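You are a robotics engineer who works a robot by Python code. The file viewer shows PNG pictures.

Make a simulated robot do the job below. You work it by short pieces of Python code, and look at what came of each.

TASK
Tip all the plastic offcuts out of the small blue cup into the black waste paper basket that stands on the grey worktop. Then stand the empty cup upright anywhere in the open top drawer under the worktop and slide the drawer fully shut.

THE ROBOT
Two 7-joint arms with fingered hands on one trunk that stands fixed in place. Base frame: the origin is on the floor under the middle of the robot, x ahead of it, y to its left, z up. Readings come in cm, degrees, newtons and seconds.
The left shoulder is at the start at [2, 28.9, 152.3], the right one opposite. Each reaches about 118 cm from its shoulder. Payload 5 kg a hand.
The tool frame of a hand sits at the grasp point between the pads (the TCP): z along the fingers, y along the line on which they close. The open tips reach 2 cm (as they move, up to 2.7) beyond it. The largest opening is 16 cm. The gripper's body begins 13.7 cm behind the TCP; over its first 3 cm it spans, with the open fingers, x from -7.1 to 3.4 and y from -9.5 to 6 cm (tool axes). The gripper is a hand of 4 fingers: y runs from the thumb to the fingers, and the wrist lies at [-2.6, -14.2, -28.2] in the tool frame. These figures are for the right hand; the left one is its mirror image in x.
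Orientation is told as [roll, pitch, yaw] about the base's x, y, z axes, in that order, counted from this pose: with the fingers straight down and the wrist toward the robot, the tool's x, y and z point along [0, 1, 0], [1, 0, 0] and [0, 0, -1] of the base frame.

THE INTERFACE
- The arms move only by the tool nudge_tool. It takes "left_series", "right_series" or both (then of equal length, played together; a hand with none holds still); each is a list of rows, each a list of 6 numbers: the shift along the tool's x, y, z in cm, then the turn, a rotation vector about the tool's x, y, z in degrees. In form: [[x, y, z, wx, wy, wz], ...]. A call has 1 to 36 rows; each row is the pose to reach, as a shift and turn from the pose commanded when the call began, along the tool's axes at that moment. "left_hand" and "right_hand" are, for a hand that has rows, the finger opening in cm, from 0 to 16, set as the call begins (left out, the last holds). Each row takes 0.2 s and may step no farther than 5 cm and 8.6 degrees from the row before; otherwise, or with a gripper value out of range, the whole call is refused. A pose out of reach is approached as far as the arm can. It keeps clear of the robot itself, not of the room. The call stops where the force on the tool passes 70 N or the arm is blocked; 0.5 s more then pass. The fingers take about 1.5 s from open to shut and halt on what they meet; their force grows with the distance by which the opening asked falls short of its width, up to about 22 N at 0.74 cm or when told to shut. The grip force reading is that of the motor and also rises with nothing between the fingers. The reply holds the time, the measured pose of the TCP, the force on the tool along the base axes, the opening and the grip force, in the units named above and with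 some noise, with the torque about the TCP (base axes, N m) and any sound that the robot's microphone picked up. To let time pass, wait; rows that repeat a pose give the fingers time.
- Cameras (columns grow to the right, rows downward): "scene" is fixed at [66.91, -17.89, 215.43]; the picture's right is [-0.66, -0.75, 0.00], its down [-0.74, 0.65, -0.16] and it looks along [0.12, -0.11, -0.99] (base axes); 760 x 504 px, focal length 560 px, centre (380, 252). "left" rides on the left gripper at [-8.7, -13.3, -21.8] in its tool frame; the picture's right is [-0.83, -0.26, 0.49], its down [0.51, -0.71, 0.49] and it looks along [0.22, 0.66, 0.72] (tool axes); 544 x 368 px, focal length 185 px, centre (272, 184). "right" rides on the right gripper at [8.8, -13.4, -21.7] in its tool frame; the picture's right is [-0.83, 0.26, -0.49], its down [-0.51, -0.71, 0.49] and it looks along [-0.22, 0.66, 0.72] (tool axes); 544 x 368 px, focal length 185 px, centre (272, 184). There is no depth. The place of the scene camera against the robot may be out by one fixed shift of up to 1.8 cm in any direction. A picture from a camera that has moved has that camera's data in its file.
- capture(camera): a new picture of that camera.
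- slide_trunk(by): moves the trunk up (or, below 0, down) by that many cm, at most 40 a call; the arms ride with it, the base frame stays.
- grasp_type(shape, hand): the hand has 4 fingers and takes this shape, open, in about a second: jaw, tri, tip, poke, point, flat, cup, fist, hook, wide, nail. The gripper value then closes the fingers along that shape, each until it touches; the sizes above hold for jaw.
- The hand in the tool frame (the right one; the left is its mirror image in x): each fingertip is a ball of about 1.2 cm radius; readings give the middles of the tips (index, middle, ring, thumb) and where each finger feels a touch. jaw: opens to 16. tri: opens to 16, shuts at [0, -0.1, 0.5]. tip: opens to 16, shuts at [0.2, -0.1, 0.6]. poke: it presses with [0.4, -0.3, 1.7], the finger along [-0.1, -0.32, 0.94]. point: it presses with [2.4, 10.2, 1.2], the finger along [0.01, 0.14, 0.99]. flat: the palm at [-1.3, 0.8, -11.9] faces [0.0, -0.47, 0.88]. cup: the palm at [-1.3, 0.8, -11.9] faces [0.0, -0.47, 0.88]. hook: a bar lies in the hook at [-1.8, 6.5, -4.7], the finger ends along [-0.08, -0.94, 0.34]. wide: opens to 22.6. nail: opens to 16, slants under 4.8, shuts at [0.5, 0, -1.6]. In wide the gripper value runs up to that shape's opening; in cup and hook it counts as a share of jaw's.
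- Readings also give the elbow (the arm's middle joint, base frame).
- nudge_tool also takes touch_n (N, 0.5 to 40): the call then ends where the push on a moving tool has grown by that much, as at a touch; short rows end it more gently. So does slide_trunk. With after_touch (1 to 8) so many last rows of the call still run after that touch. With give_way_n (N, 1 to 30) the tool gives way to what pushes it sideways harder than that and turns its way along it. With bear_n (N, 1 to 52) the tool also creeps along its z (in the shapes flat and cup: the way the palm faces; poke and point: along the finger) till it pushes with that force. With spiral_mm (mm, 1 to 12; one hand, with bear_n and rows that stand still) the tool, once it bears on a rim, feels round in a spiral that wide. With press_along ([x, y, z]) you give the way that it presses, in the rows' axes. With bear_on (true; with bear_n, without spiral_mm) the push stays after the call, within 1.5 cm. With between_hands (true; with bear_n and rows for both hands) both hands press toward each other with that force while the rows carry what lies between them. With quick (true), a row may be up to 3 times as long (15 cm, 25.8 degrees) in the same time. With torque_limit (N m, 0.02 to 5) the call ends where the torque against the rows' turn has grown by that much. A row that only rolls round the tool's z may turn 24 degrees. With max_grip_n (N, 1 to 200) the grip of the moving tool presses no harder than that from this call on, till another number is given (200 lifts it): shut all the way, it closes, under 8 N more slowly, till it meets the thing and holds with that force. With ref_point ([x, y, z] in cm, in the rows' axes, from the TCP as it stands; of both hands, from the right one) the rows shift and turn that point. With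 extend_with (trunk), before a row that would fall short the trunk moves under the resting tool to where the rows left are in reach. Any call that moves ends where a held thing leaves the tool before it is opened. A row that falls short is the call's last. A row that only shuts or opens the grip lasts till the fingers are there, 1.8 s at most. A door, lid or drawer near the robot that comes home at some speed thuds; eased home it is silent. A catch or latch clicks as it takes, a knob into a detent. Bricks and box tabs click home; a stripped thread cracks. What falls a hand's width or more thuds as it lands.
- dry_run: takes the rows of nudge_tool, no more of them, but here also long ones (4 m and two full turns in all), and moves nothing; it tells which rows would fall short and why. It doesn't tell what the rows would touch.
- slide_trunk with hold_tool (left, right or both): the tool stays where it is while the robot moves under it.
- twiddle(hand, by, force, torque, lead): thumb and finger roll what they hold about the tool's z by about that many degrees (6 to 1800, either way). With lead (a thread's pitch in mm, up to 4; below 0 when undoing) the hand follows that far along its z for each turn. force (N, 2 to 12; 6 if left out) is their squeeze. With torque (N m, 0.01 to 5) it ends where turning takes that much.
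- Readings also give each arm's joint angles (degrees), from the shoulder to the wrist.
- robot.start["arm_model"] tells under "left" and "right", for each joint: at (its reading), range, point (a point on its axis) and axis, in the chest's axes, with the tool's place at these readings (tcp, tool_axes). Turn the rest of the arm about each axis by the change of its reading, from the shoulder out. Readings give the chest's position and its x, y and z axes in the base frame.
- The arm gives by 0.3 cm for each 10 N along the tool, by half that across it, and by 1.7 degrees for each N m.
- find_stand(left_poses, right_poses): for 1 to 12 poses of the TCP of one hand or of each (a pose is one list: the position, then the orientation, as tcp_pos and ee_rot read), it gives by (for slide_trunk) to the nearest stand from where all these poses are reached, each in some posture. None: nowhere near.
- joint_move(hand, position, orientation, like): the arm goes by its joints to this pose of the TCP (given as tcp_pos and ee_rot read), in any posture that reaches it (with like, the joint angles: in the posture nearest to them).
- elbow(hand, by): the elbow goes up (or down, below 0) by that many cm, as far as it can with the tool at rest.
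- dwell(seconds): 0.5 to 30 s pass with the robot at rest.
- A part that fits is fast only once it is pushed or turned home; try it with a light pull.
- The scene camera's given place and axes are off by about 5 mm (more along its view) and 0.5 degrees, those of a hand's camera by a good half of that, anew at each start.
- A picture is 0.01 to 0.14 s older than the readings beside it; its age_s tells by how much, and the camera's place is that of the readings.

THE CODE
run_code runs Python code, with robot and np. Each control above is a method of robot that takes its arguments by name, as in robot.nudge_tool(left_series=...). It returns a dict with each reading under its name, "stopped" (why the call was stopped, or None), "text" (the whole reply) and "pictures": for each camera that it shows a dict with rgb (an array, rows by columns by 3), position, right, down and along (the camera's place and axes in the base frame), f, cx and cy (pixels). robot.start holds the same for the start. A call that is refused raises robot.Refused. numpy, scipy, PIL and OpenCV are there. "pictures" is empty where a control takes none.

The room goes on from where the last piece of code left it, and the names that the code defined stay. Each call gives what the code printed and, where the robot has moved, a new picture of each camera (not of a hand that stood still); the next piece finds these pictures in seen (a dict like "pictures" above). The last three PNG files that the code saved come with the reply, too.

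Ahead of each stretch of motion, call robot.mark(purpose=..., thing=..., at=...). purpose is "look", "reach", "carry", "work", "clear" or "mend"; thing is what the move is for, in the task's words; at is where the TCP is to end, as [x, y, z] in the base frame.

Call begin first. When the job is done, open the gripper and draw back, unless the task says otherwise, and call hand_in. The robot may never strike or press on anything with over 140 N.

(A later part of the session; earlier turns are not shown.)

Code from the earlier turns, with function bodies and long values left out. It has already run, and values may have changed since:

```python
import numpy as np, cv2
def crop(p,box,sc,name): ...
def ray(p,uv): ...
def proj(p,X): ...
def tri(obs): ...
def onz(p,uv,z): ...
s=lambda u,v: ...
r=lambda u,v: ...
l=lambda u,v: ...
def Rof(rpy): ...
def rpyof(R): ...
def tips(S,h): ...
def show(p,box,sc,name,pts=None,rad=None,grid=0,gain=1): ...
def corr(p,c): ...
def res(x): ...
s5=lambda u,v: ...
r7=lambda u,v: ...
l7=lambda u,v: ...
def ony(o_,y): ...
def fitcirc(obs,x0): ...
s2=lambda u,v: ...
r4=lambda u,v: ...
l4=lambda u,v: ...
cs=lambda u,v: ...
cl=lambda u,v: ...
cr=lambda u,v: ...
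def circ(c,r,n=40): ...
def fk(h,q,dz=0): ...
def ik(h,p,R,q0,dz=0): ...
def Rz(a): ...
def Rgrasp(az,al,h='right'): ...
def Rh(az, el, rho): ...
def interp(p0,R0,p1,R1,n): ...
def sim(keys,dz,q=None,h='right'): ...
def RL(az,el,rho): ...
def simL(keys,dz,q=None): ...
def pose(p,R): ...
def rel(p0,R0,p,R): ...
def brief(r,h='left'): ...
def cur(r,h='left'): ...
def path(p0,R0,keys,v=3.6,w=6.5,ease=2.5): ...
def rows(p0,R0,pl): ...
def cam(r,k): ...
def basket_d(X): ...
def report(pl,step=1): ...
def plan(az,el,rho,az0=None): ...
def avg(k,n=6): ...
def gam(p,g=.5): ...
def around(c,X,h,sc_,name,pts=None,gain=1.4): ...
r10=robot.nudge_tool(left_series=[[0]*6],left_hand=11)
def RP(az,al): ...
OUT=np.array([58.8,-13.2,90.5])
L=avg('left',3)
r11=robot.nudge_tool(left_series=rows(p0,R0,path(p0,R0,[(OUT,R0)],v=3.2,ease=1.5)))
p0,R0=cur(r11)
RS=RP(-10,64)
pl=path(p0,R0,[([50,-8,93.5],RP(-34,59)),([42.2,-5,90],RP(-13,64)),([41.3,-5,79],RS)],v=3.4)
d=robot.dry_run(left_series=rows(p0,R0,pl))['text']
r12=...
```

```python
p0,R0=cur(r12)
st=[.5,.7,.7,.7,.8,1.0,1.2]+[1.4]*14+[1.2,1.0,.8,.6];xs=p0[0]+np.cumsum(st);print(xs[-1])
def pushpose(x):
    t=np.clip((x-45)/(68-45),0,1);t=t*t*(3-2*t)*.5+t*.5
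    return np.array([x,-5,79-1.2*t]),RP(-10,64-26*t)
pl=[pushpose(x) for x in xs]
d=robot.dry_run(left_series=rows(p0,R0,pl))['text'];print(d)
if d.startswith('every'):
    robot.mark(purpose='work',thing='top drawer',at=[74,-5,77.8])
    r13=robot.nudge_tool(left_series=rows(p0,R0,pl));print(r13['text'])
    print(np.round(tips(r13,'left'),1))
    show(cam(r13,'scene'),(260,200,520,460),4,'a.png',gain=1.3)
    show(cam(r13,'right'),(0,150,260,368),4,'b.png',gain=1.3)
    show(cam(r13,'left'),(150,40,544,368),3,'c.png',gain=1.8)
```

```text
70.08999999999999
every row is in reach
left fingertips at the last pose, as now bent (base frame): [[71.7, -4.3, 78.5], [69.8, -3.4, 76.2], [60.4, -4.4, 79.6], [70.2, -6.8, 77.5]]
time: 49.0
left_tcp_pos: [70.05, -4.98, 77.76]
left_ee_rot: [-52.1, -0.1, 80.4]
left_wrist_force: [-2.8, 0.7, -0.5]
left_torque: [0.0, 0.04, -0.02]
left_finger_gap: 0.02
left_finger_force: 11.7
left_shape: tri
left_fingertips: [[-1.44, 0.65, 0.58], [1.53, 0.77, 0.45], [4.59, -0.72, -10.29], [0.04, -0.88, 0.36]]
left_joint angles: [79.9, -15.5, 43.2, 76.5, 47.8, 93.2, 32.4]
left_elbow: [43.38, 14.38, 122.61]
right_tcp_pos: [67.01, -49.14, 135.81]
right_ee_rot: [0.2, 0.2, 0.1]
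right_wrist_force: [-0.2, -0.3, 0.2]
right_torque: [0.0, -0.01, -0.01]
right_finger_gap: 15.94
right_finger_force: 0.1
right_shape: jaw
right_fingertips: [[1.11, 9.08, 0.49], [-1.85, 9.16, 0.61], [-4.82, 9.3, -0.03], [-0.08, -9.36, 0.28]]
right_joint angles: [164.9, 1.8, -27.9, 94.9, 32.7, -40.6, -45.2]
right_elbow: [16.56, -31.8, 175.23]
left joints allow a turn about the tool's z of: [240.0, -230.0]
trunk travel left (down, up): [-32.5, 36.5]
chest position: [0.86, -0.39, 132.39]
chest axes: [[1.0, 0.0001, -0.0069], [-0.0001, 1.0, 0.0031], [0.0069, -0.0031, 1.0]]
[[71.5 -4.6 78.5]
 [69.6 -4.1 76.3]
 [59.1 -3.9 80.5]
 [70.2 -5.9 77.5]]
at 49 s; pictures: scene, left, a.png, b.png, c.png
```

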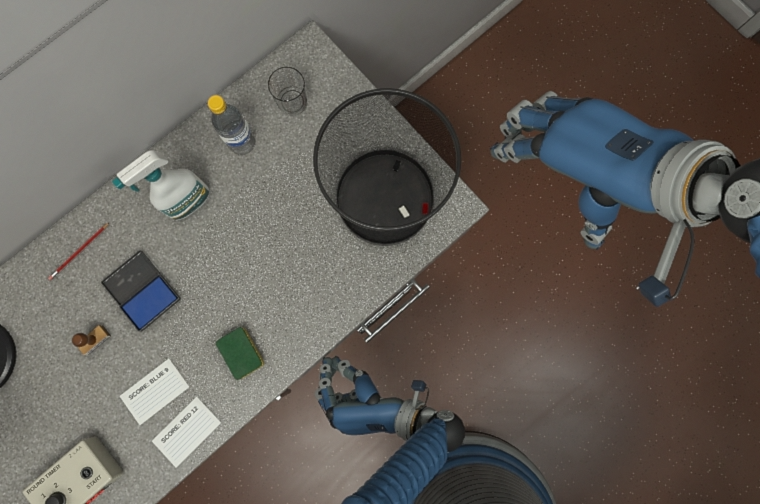

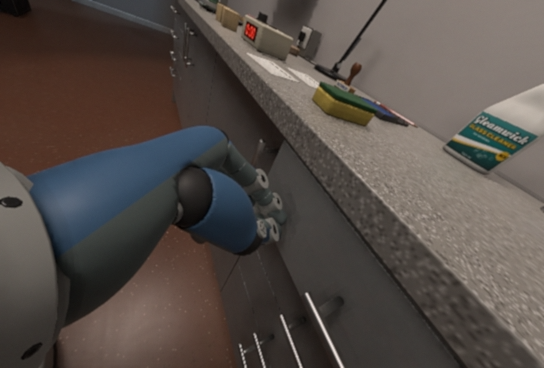

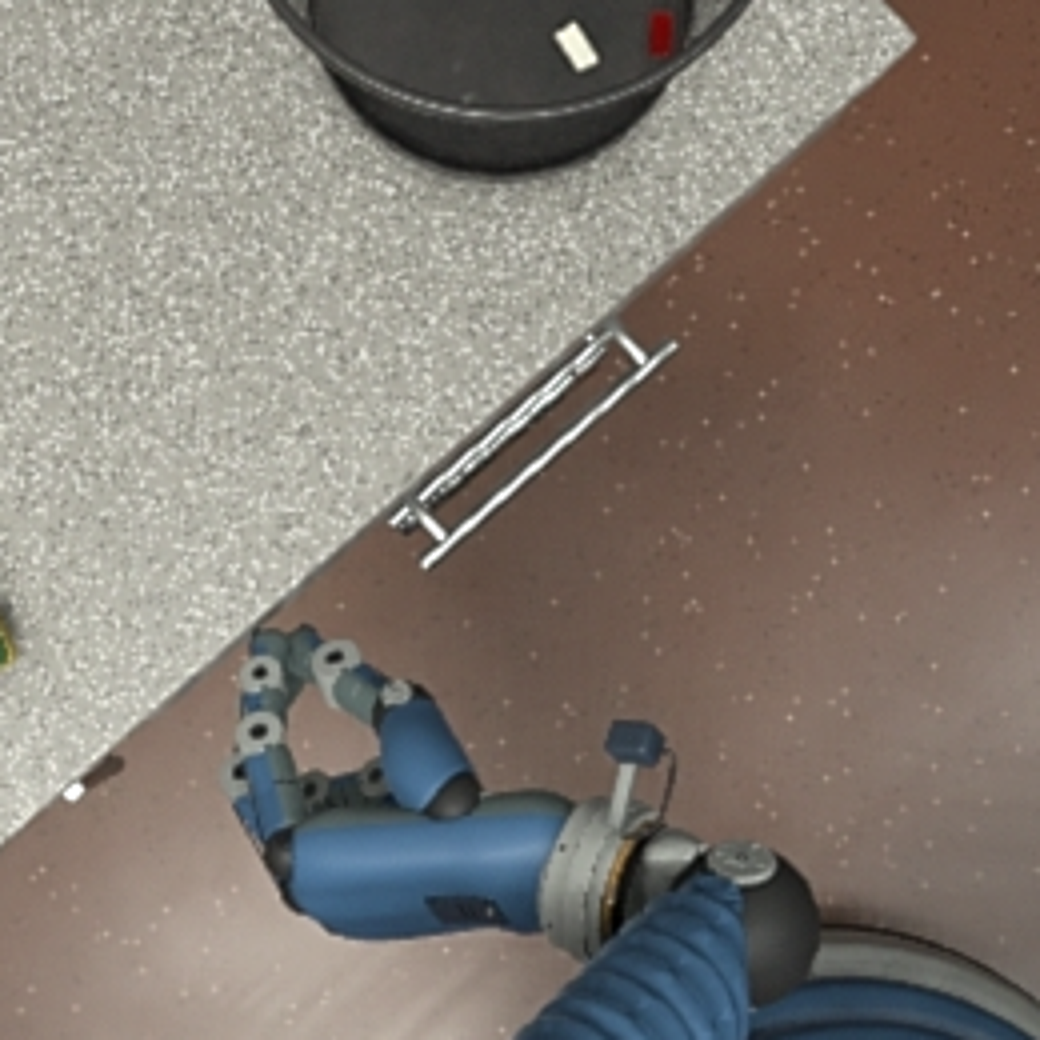

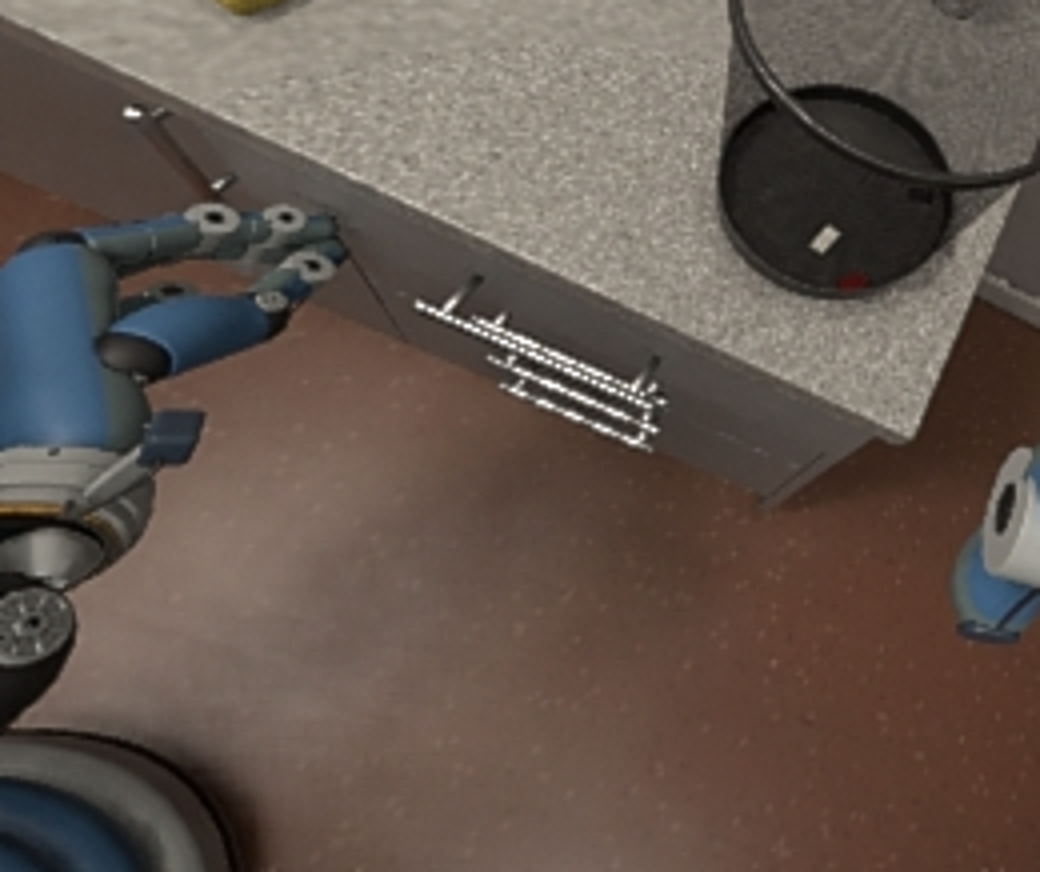

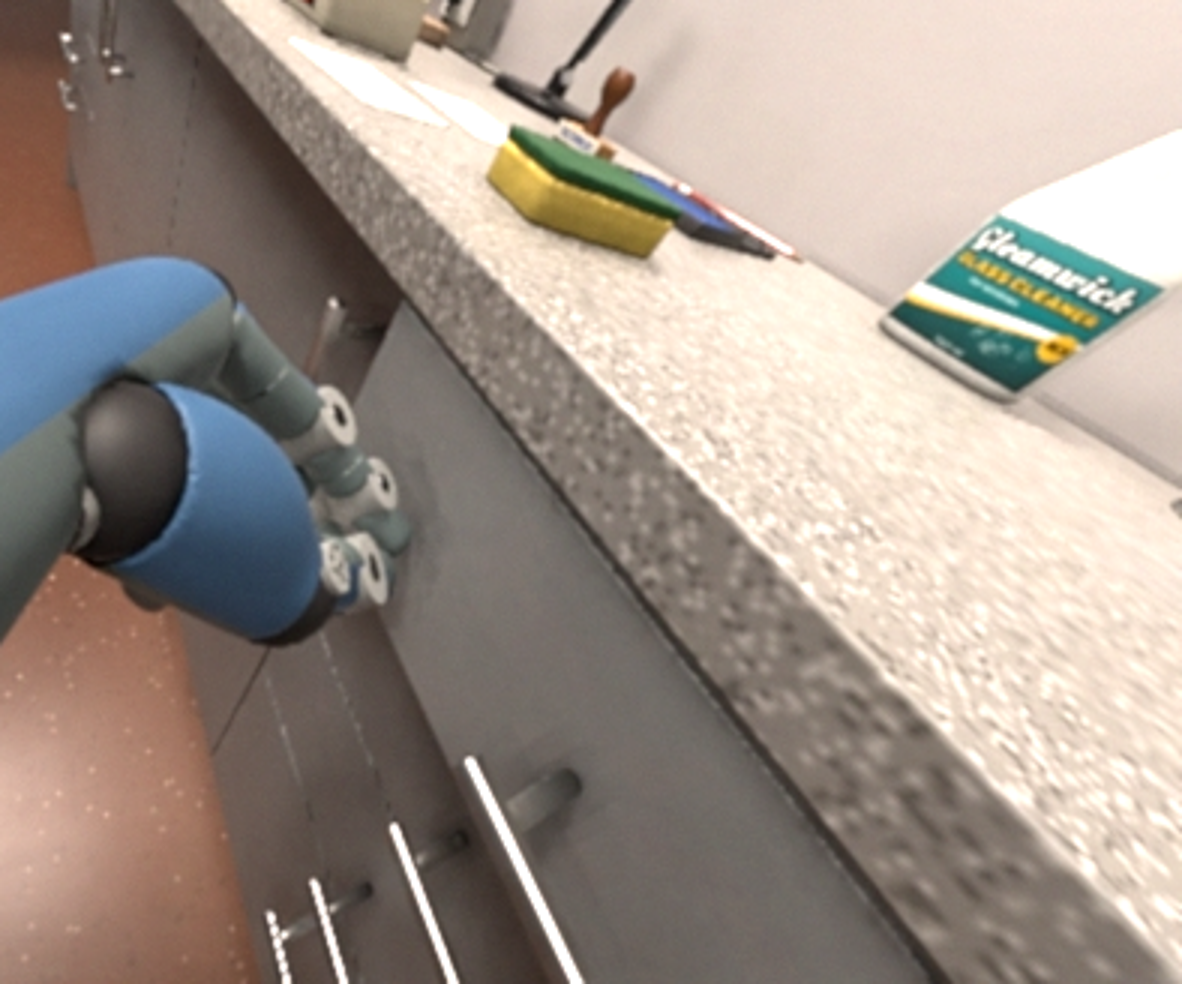

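```python
p0,R0=cur(r13)
robot.mark(purpose='work',thing='top drawer',at=[73.8,-5,77.8])
r14=robot.nudge_tool(left_series=rows(p0,R0,[(p0+[.3*i,0,0],R0) for i in range(1,21)]),touch_n=9);print(r14['text'])
print(np.round(tips(r14,'left'),1))
show(cam(r14,'scene'),(310,250,450,390),7,'a.png',gain=1.3)
show(cam(r14,'right'),(20,160,240,290),6,'b.png',gain=1.6)
show(cam(r14,'left'),(150,40,544,368),3,'c.png',gain=2.2)
```

```text
time: 52.6
left_tcp_pos: [73.85, -4.93, 77.66]
left_ee_rot: [-52.2, -0.2, 80.5]
left_wrist_force: [-3.0, 0.8, 0.6]
left_torque: [-0.01, -0.05, 0.0]
left_finger_gap: 0.02
left_finger_force: 11.6
left_shape: tri
left_fingertips: [[-1.44, 0.65, 0.58], [1.53, 0.77, 0.45], [4.59, -0.72, -10.29], [0.04, -0.88, 0.36]]
left_joint angles: [79.7, -15.5, 42.8, 71.3, 47.6, 89.6, 29.0]
left_elbow: [43.28, 14.61, 122.44]
right_tcp_pos: [67.24, -49.13, 135.81]
right_ee_rot: [0.2, 0.3, 0.1]
right_wrist_force: [-0.6, 0.6, 0.0]
right_torque: [0.0, 0.04, -0.02]
right_finger_gap: 15.94
right_finger_force: 0.1
right_shape: jaw
right_fingertips: [[1.11, 9.08, 0.49], [-1.85, 9.16, 0.61], [-4.82, 9.3, -0.03], [-0.08, -9.36, 0.28]]
right_joint angles: [164.9, 1.8, -27.9, 94.8, 32.7, -40.7, -45.2]
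right_elbow: [16.72, -31.93, 174.84]
left joints allow a turn about the tool's z of: [240.0, -230.0]
trunk travel left (down, up): [-32.7, 36.3]
chest position: [0.9, -0.39, 132.39]
chest axes: [[1.0, 0.0, -0.0072], [0.0, 1.0, 0.0031], [0.0072, -0.0031, 1.0]]
heard: click
stopped in row 16 (left hand): the force on the tool changed by as much as was asked; the commanded pose now lies on the row's line, as far along as the tool got
[[75.3 -4.5 78.4]
 [73.4 -4.1 76.2]
 [62.9 -3.8 80.3]
 [74.  -5.8 77.4]]
at 53 s; pictures: scene, left, a.png, b.png, c.png
```

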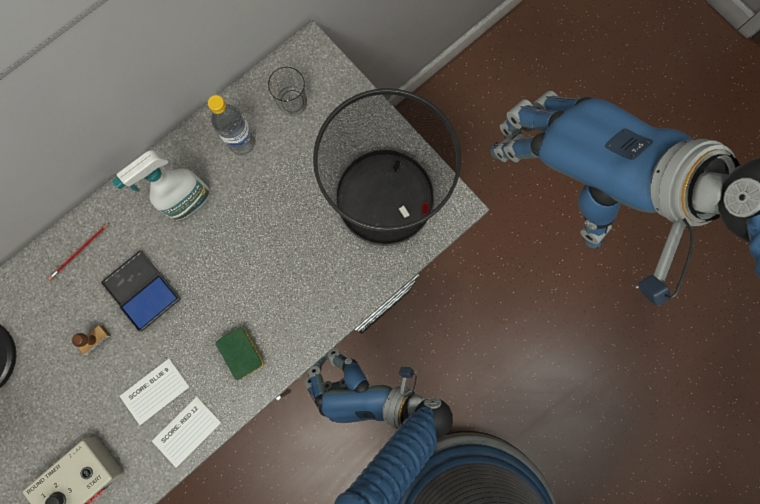

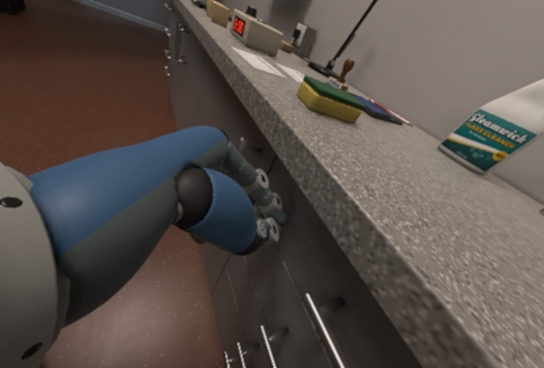

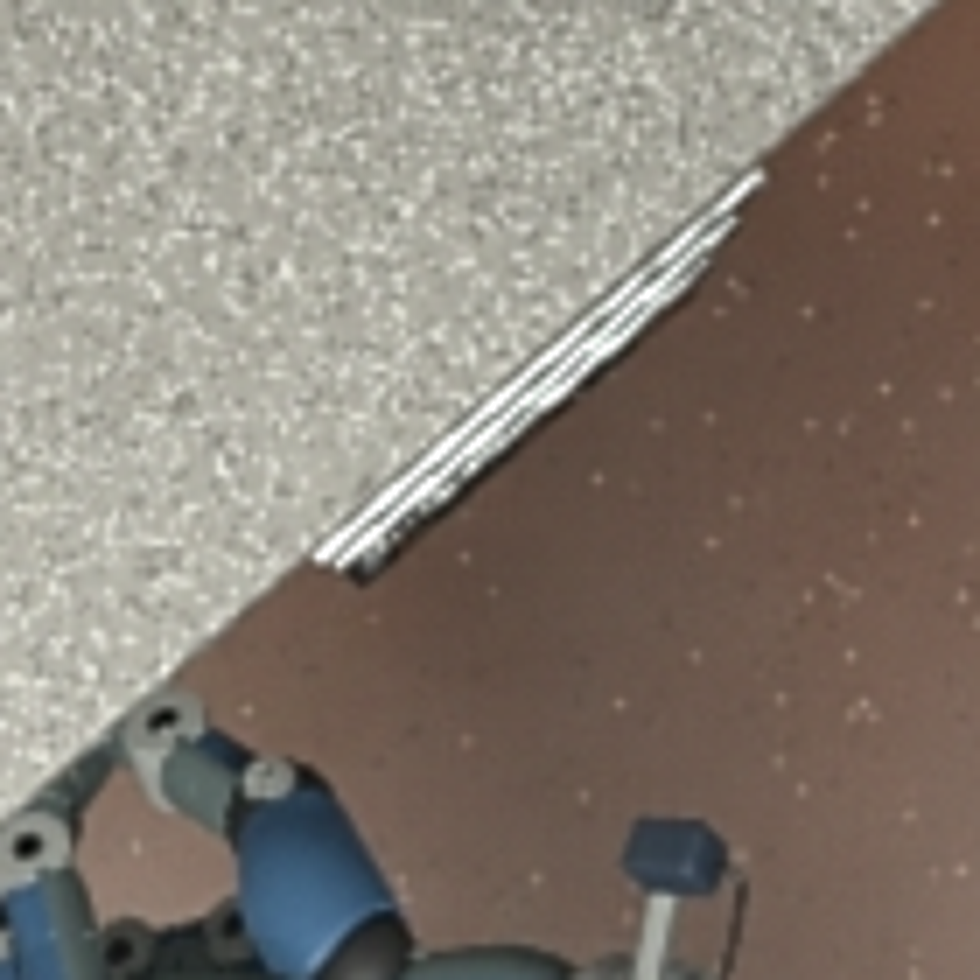

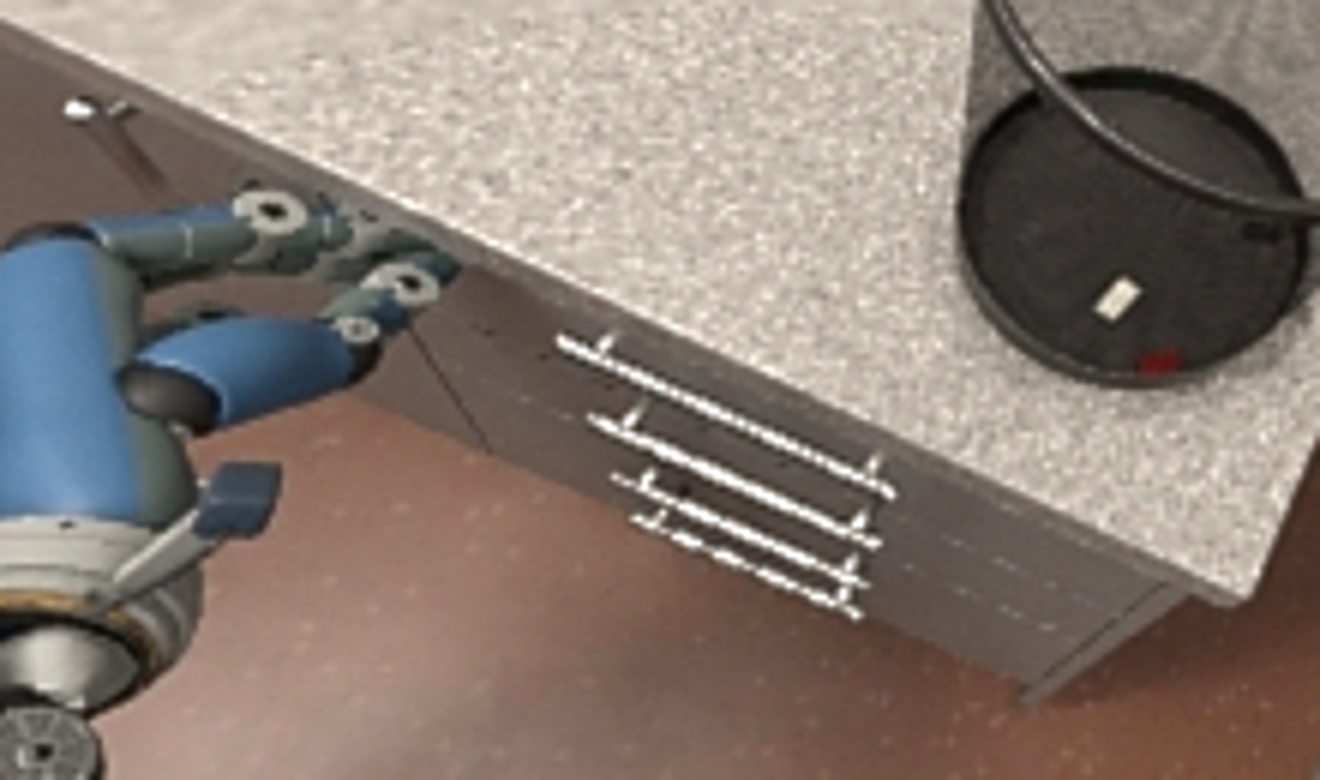

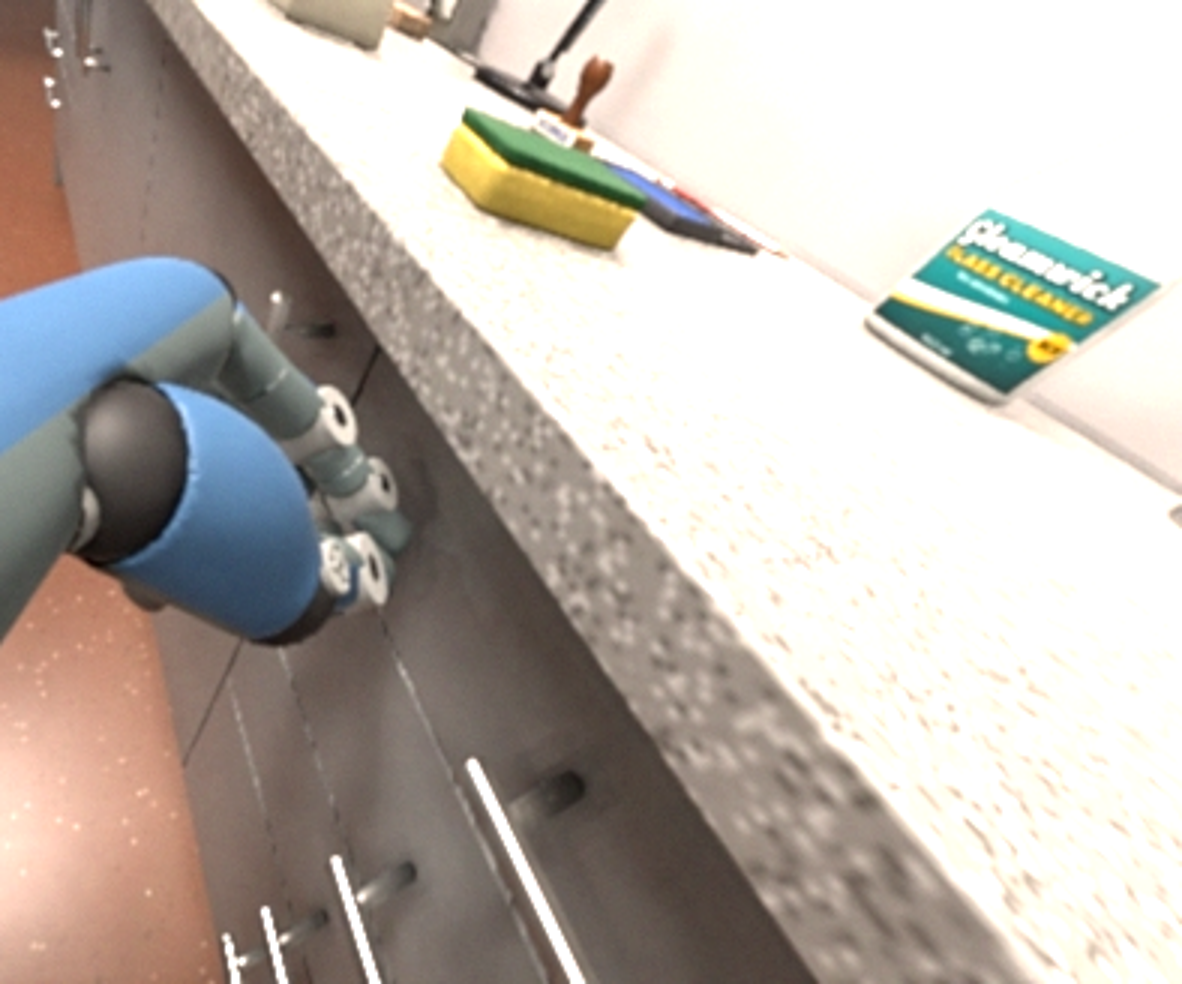

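```python
p0,R0=cur(r14)
robot.mark(purpose='clear',thing='top drawer',at=[58,-3,88])
pl=path(p0,R0,[([67,-5,79.5],R0),([58,-3,88],RP(-14,46))],v=3,ease=1.2)
d=robot.dry_run(left_series=rows(p0,R0,pl))['text'];print(d)
r15=robot.nudge_tool(left_series=rows(p0,R0,pl),left_hand=12);brief(r15);print([l_ for l_ in r15['text'].split('\n') if 'heard' in l_])
Sc=avg('scene',4)
show(Sc,(300,80,480,350),4,'a.png',gain=1.6)
show(avg('left',3),(150,40,544,368),3,'c.png',gain=1.8)
```

```text
every row is in reach
left fingertips at the last pose, as now bent (base frame): [[59.6, -2.6, 88.7], [57.5, -1.9, 86.7], [47.8, -0.9, 92.4], [58.0, -3.8, 87.8]]
stopped None
time 54.8
left_tcp_pos [58.05, -2.97, 88.09]
left_ee_rot [-43.9, 0.5, 75.6]
left_wrist_force [-0.2, 0.1, 0.2]
left_torque [0.0, 0.02, -0.06]
left_finger_gap 11.9
left_finger_force 0.1
left_shape tri
left_fingertips [[-1.55, 7.16, 0.62], [1.48, 7.27, 0.72], [4.41, -1.16, -8.7], [0.01, -7.37, 0.37]]
left_joint angles [92.8, -9.1, 52.0, 107.4, 56.3, 102.7, 35.9]
left_elbow [45.79, 19.0, 132.58]
left joints allow a turn about the tool's z of [240.0, -240.0]
trunk travel left (down, up) [-32.7, 36.3]
[]
at 55 s; pictures: scene, left, a.png, c.png
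```

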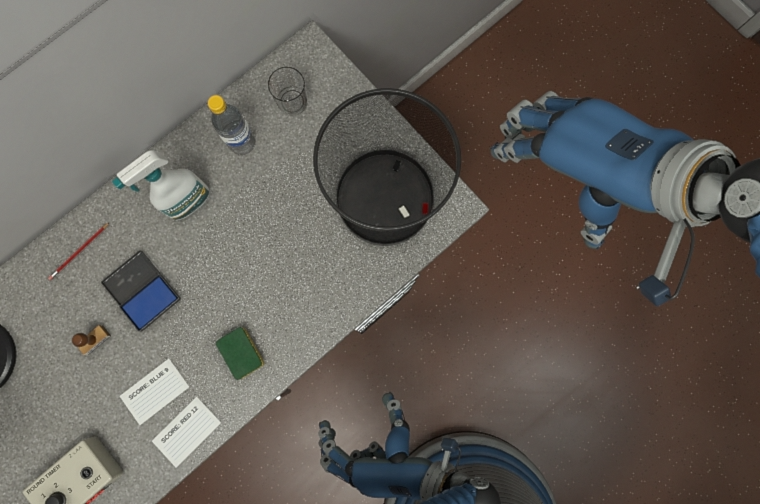

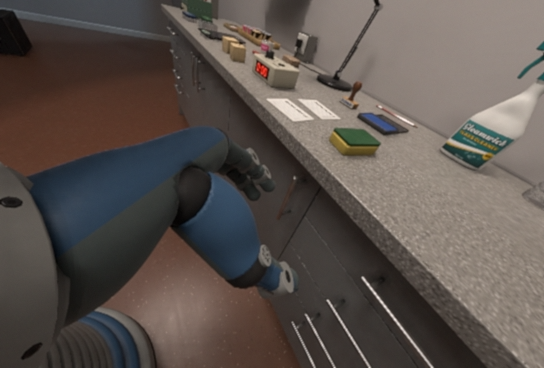

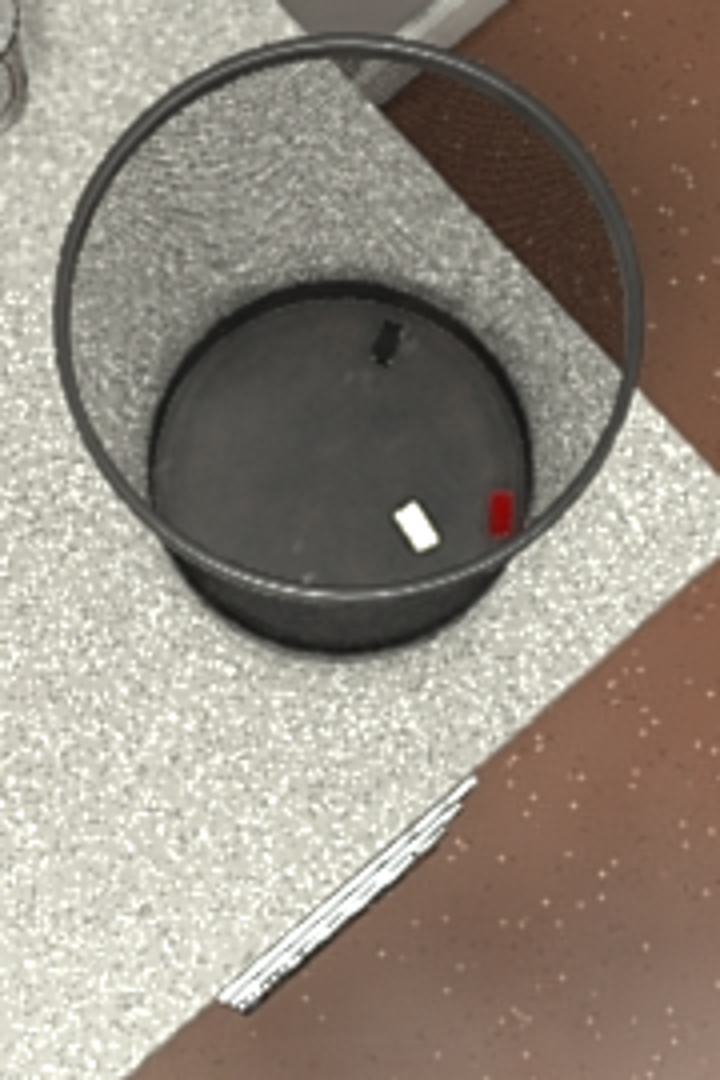

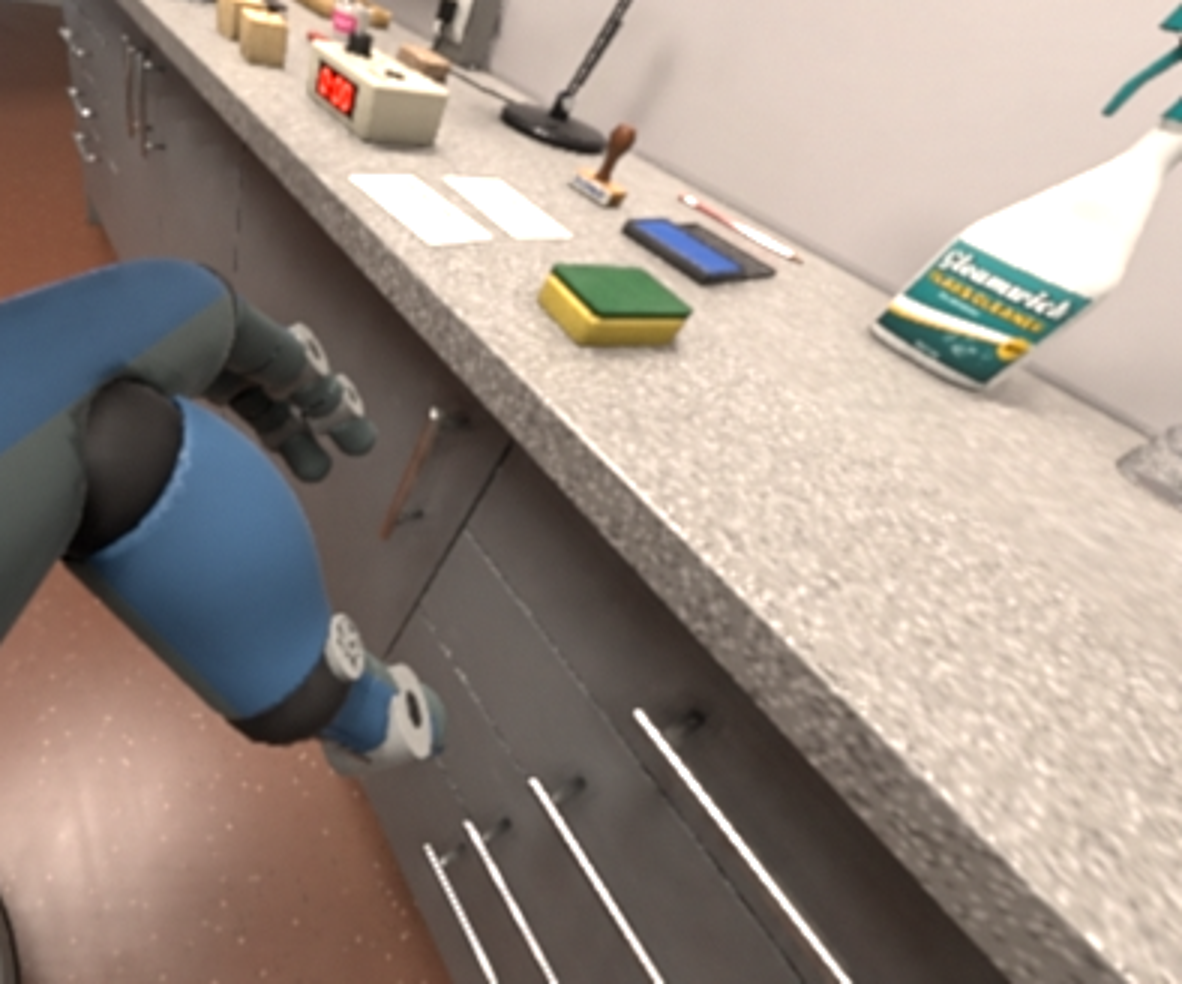

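Request:
hand_in()

```text
Handed in.
```

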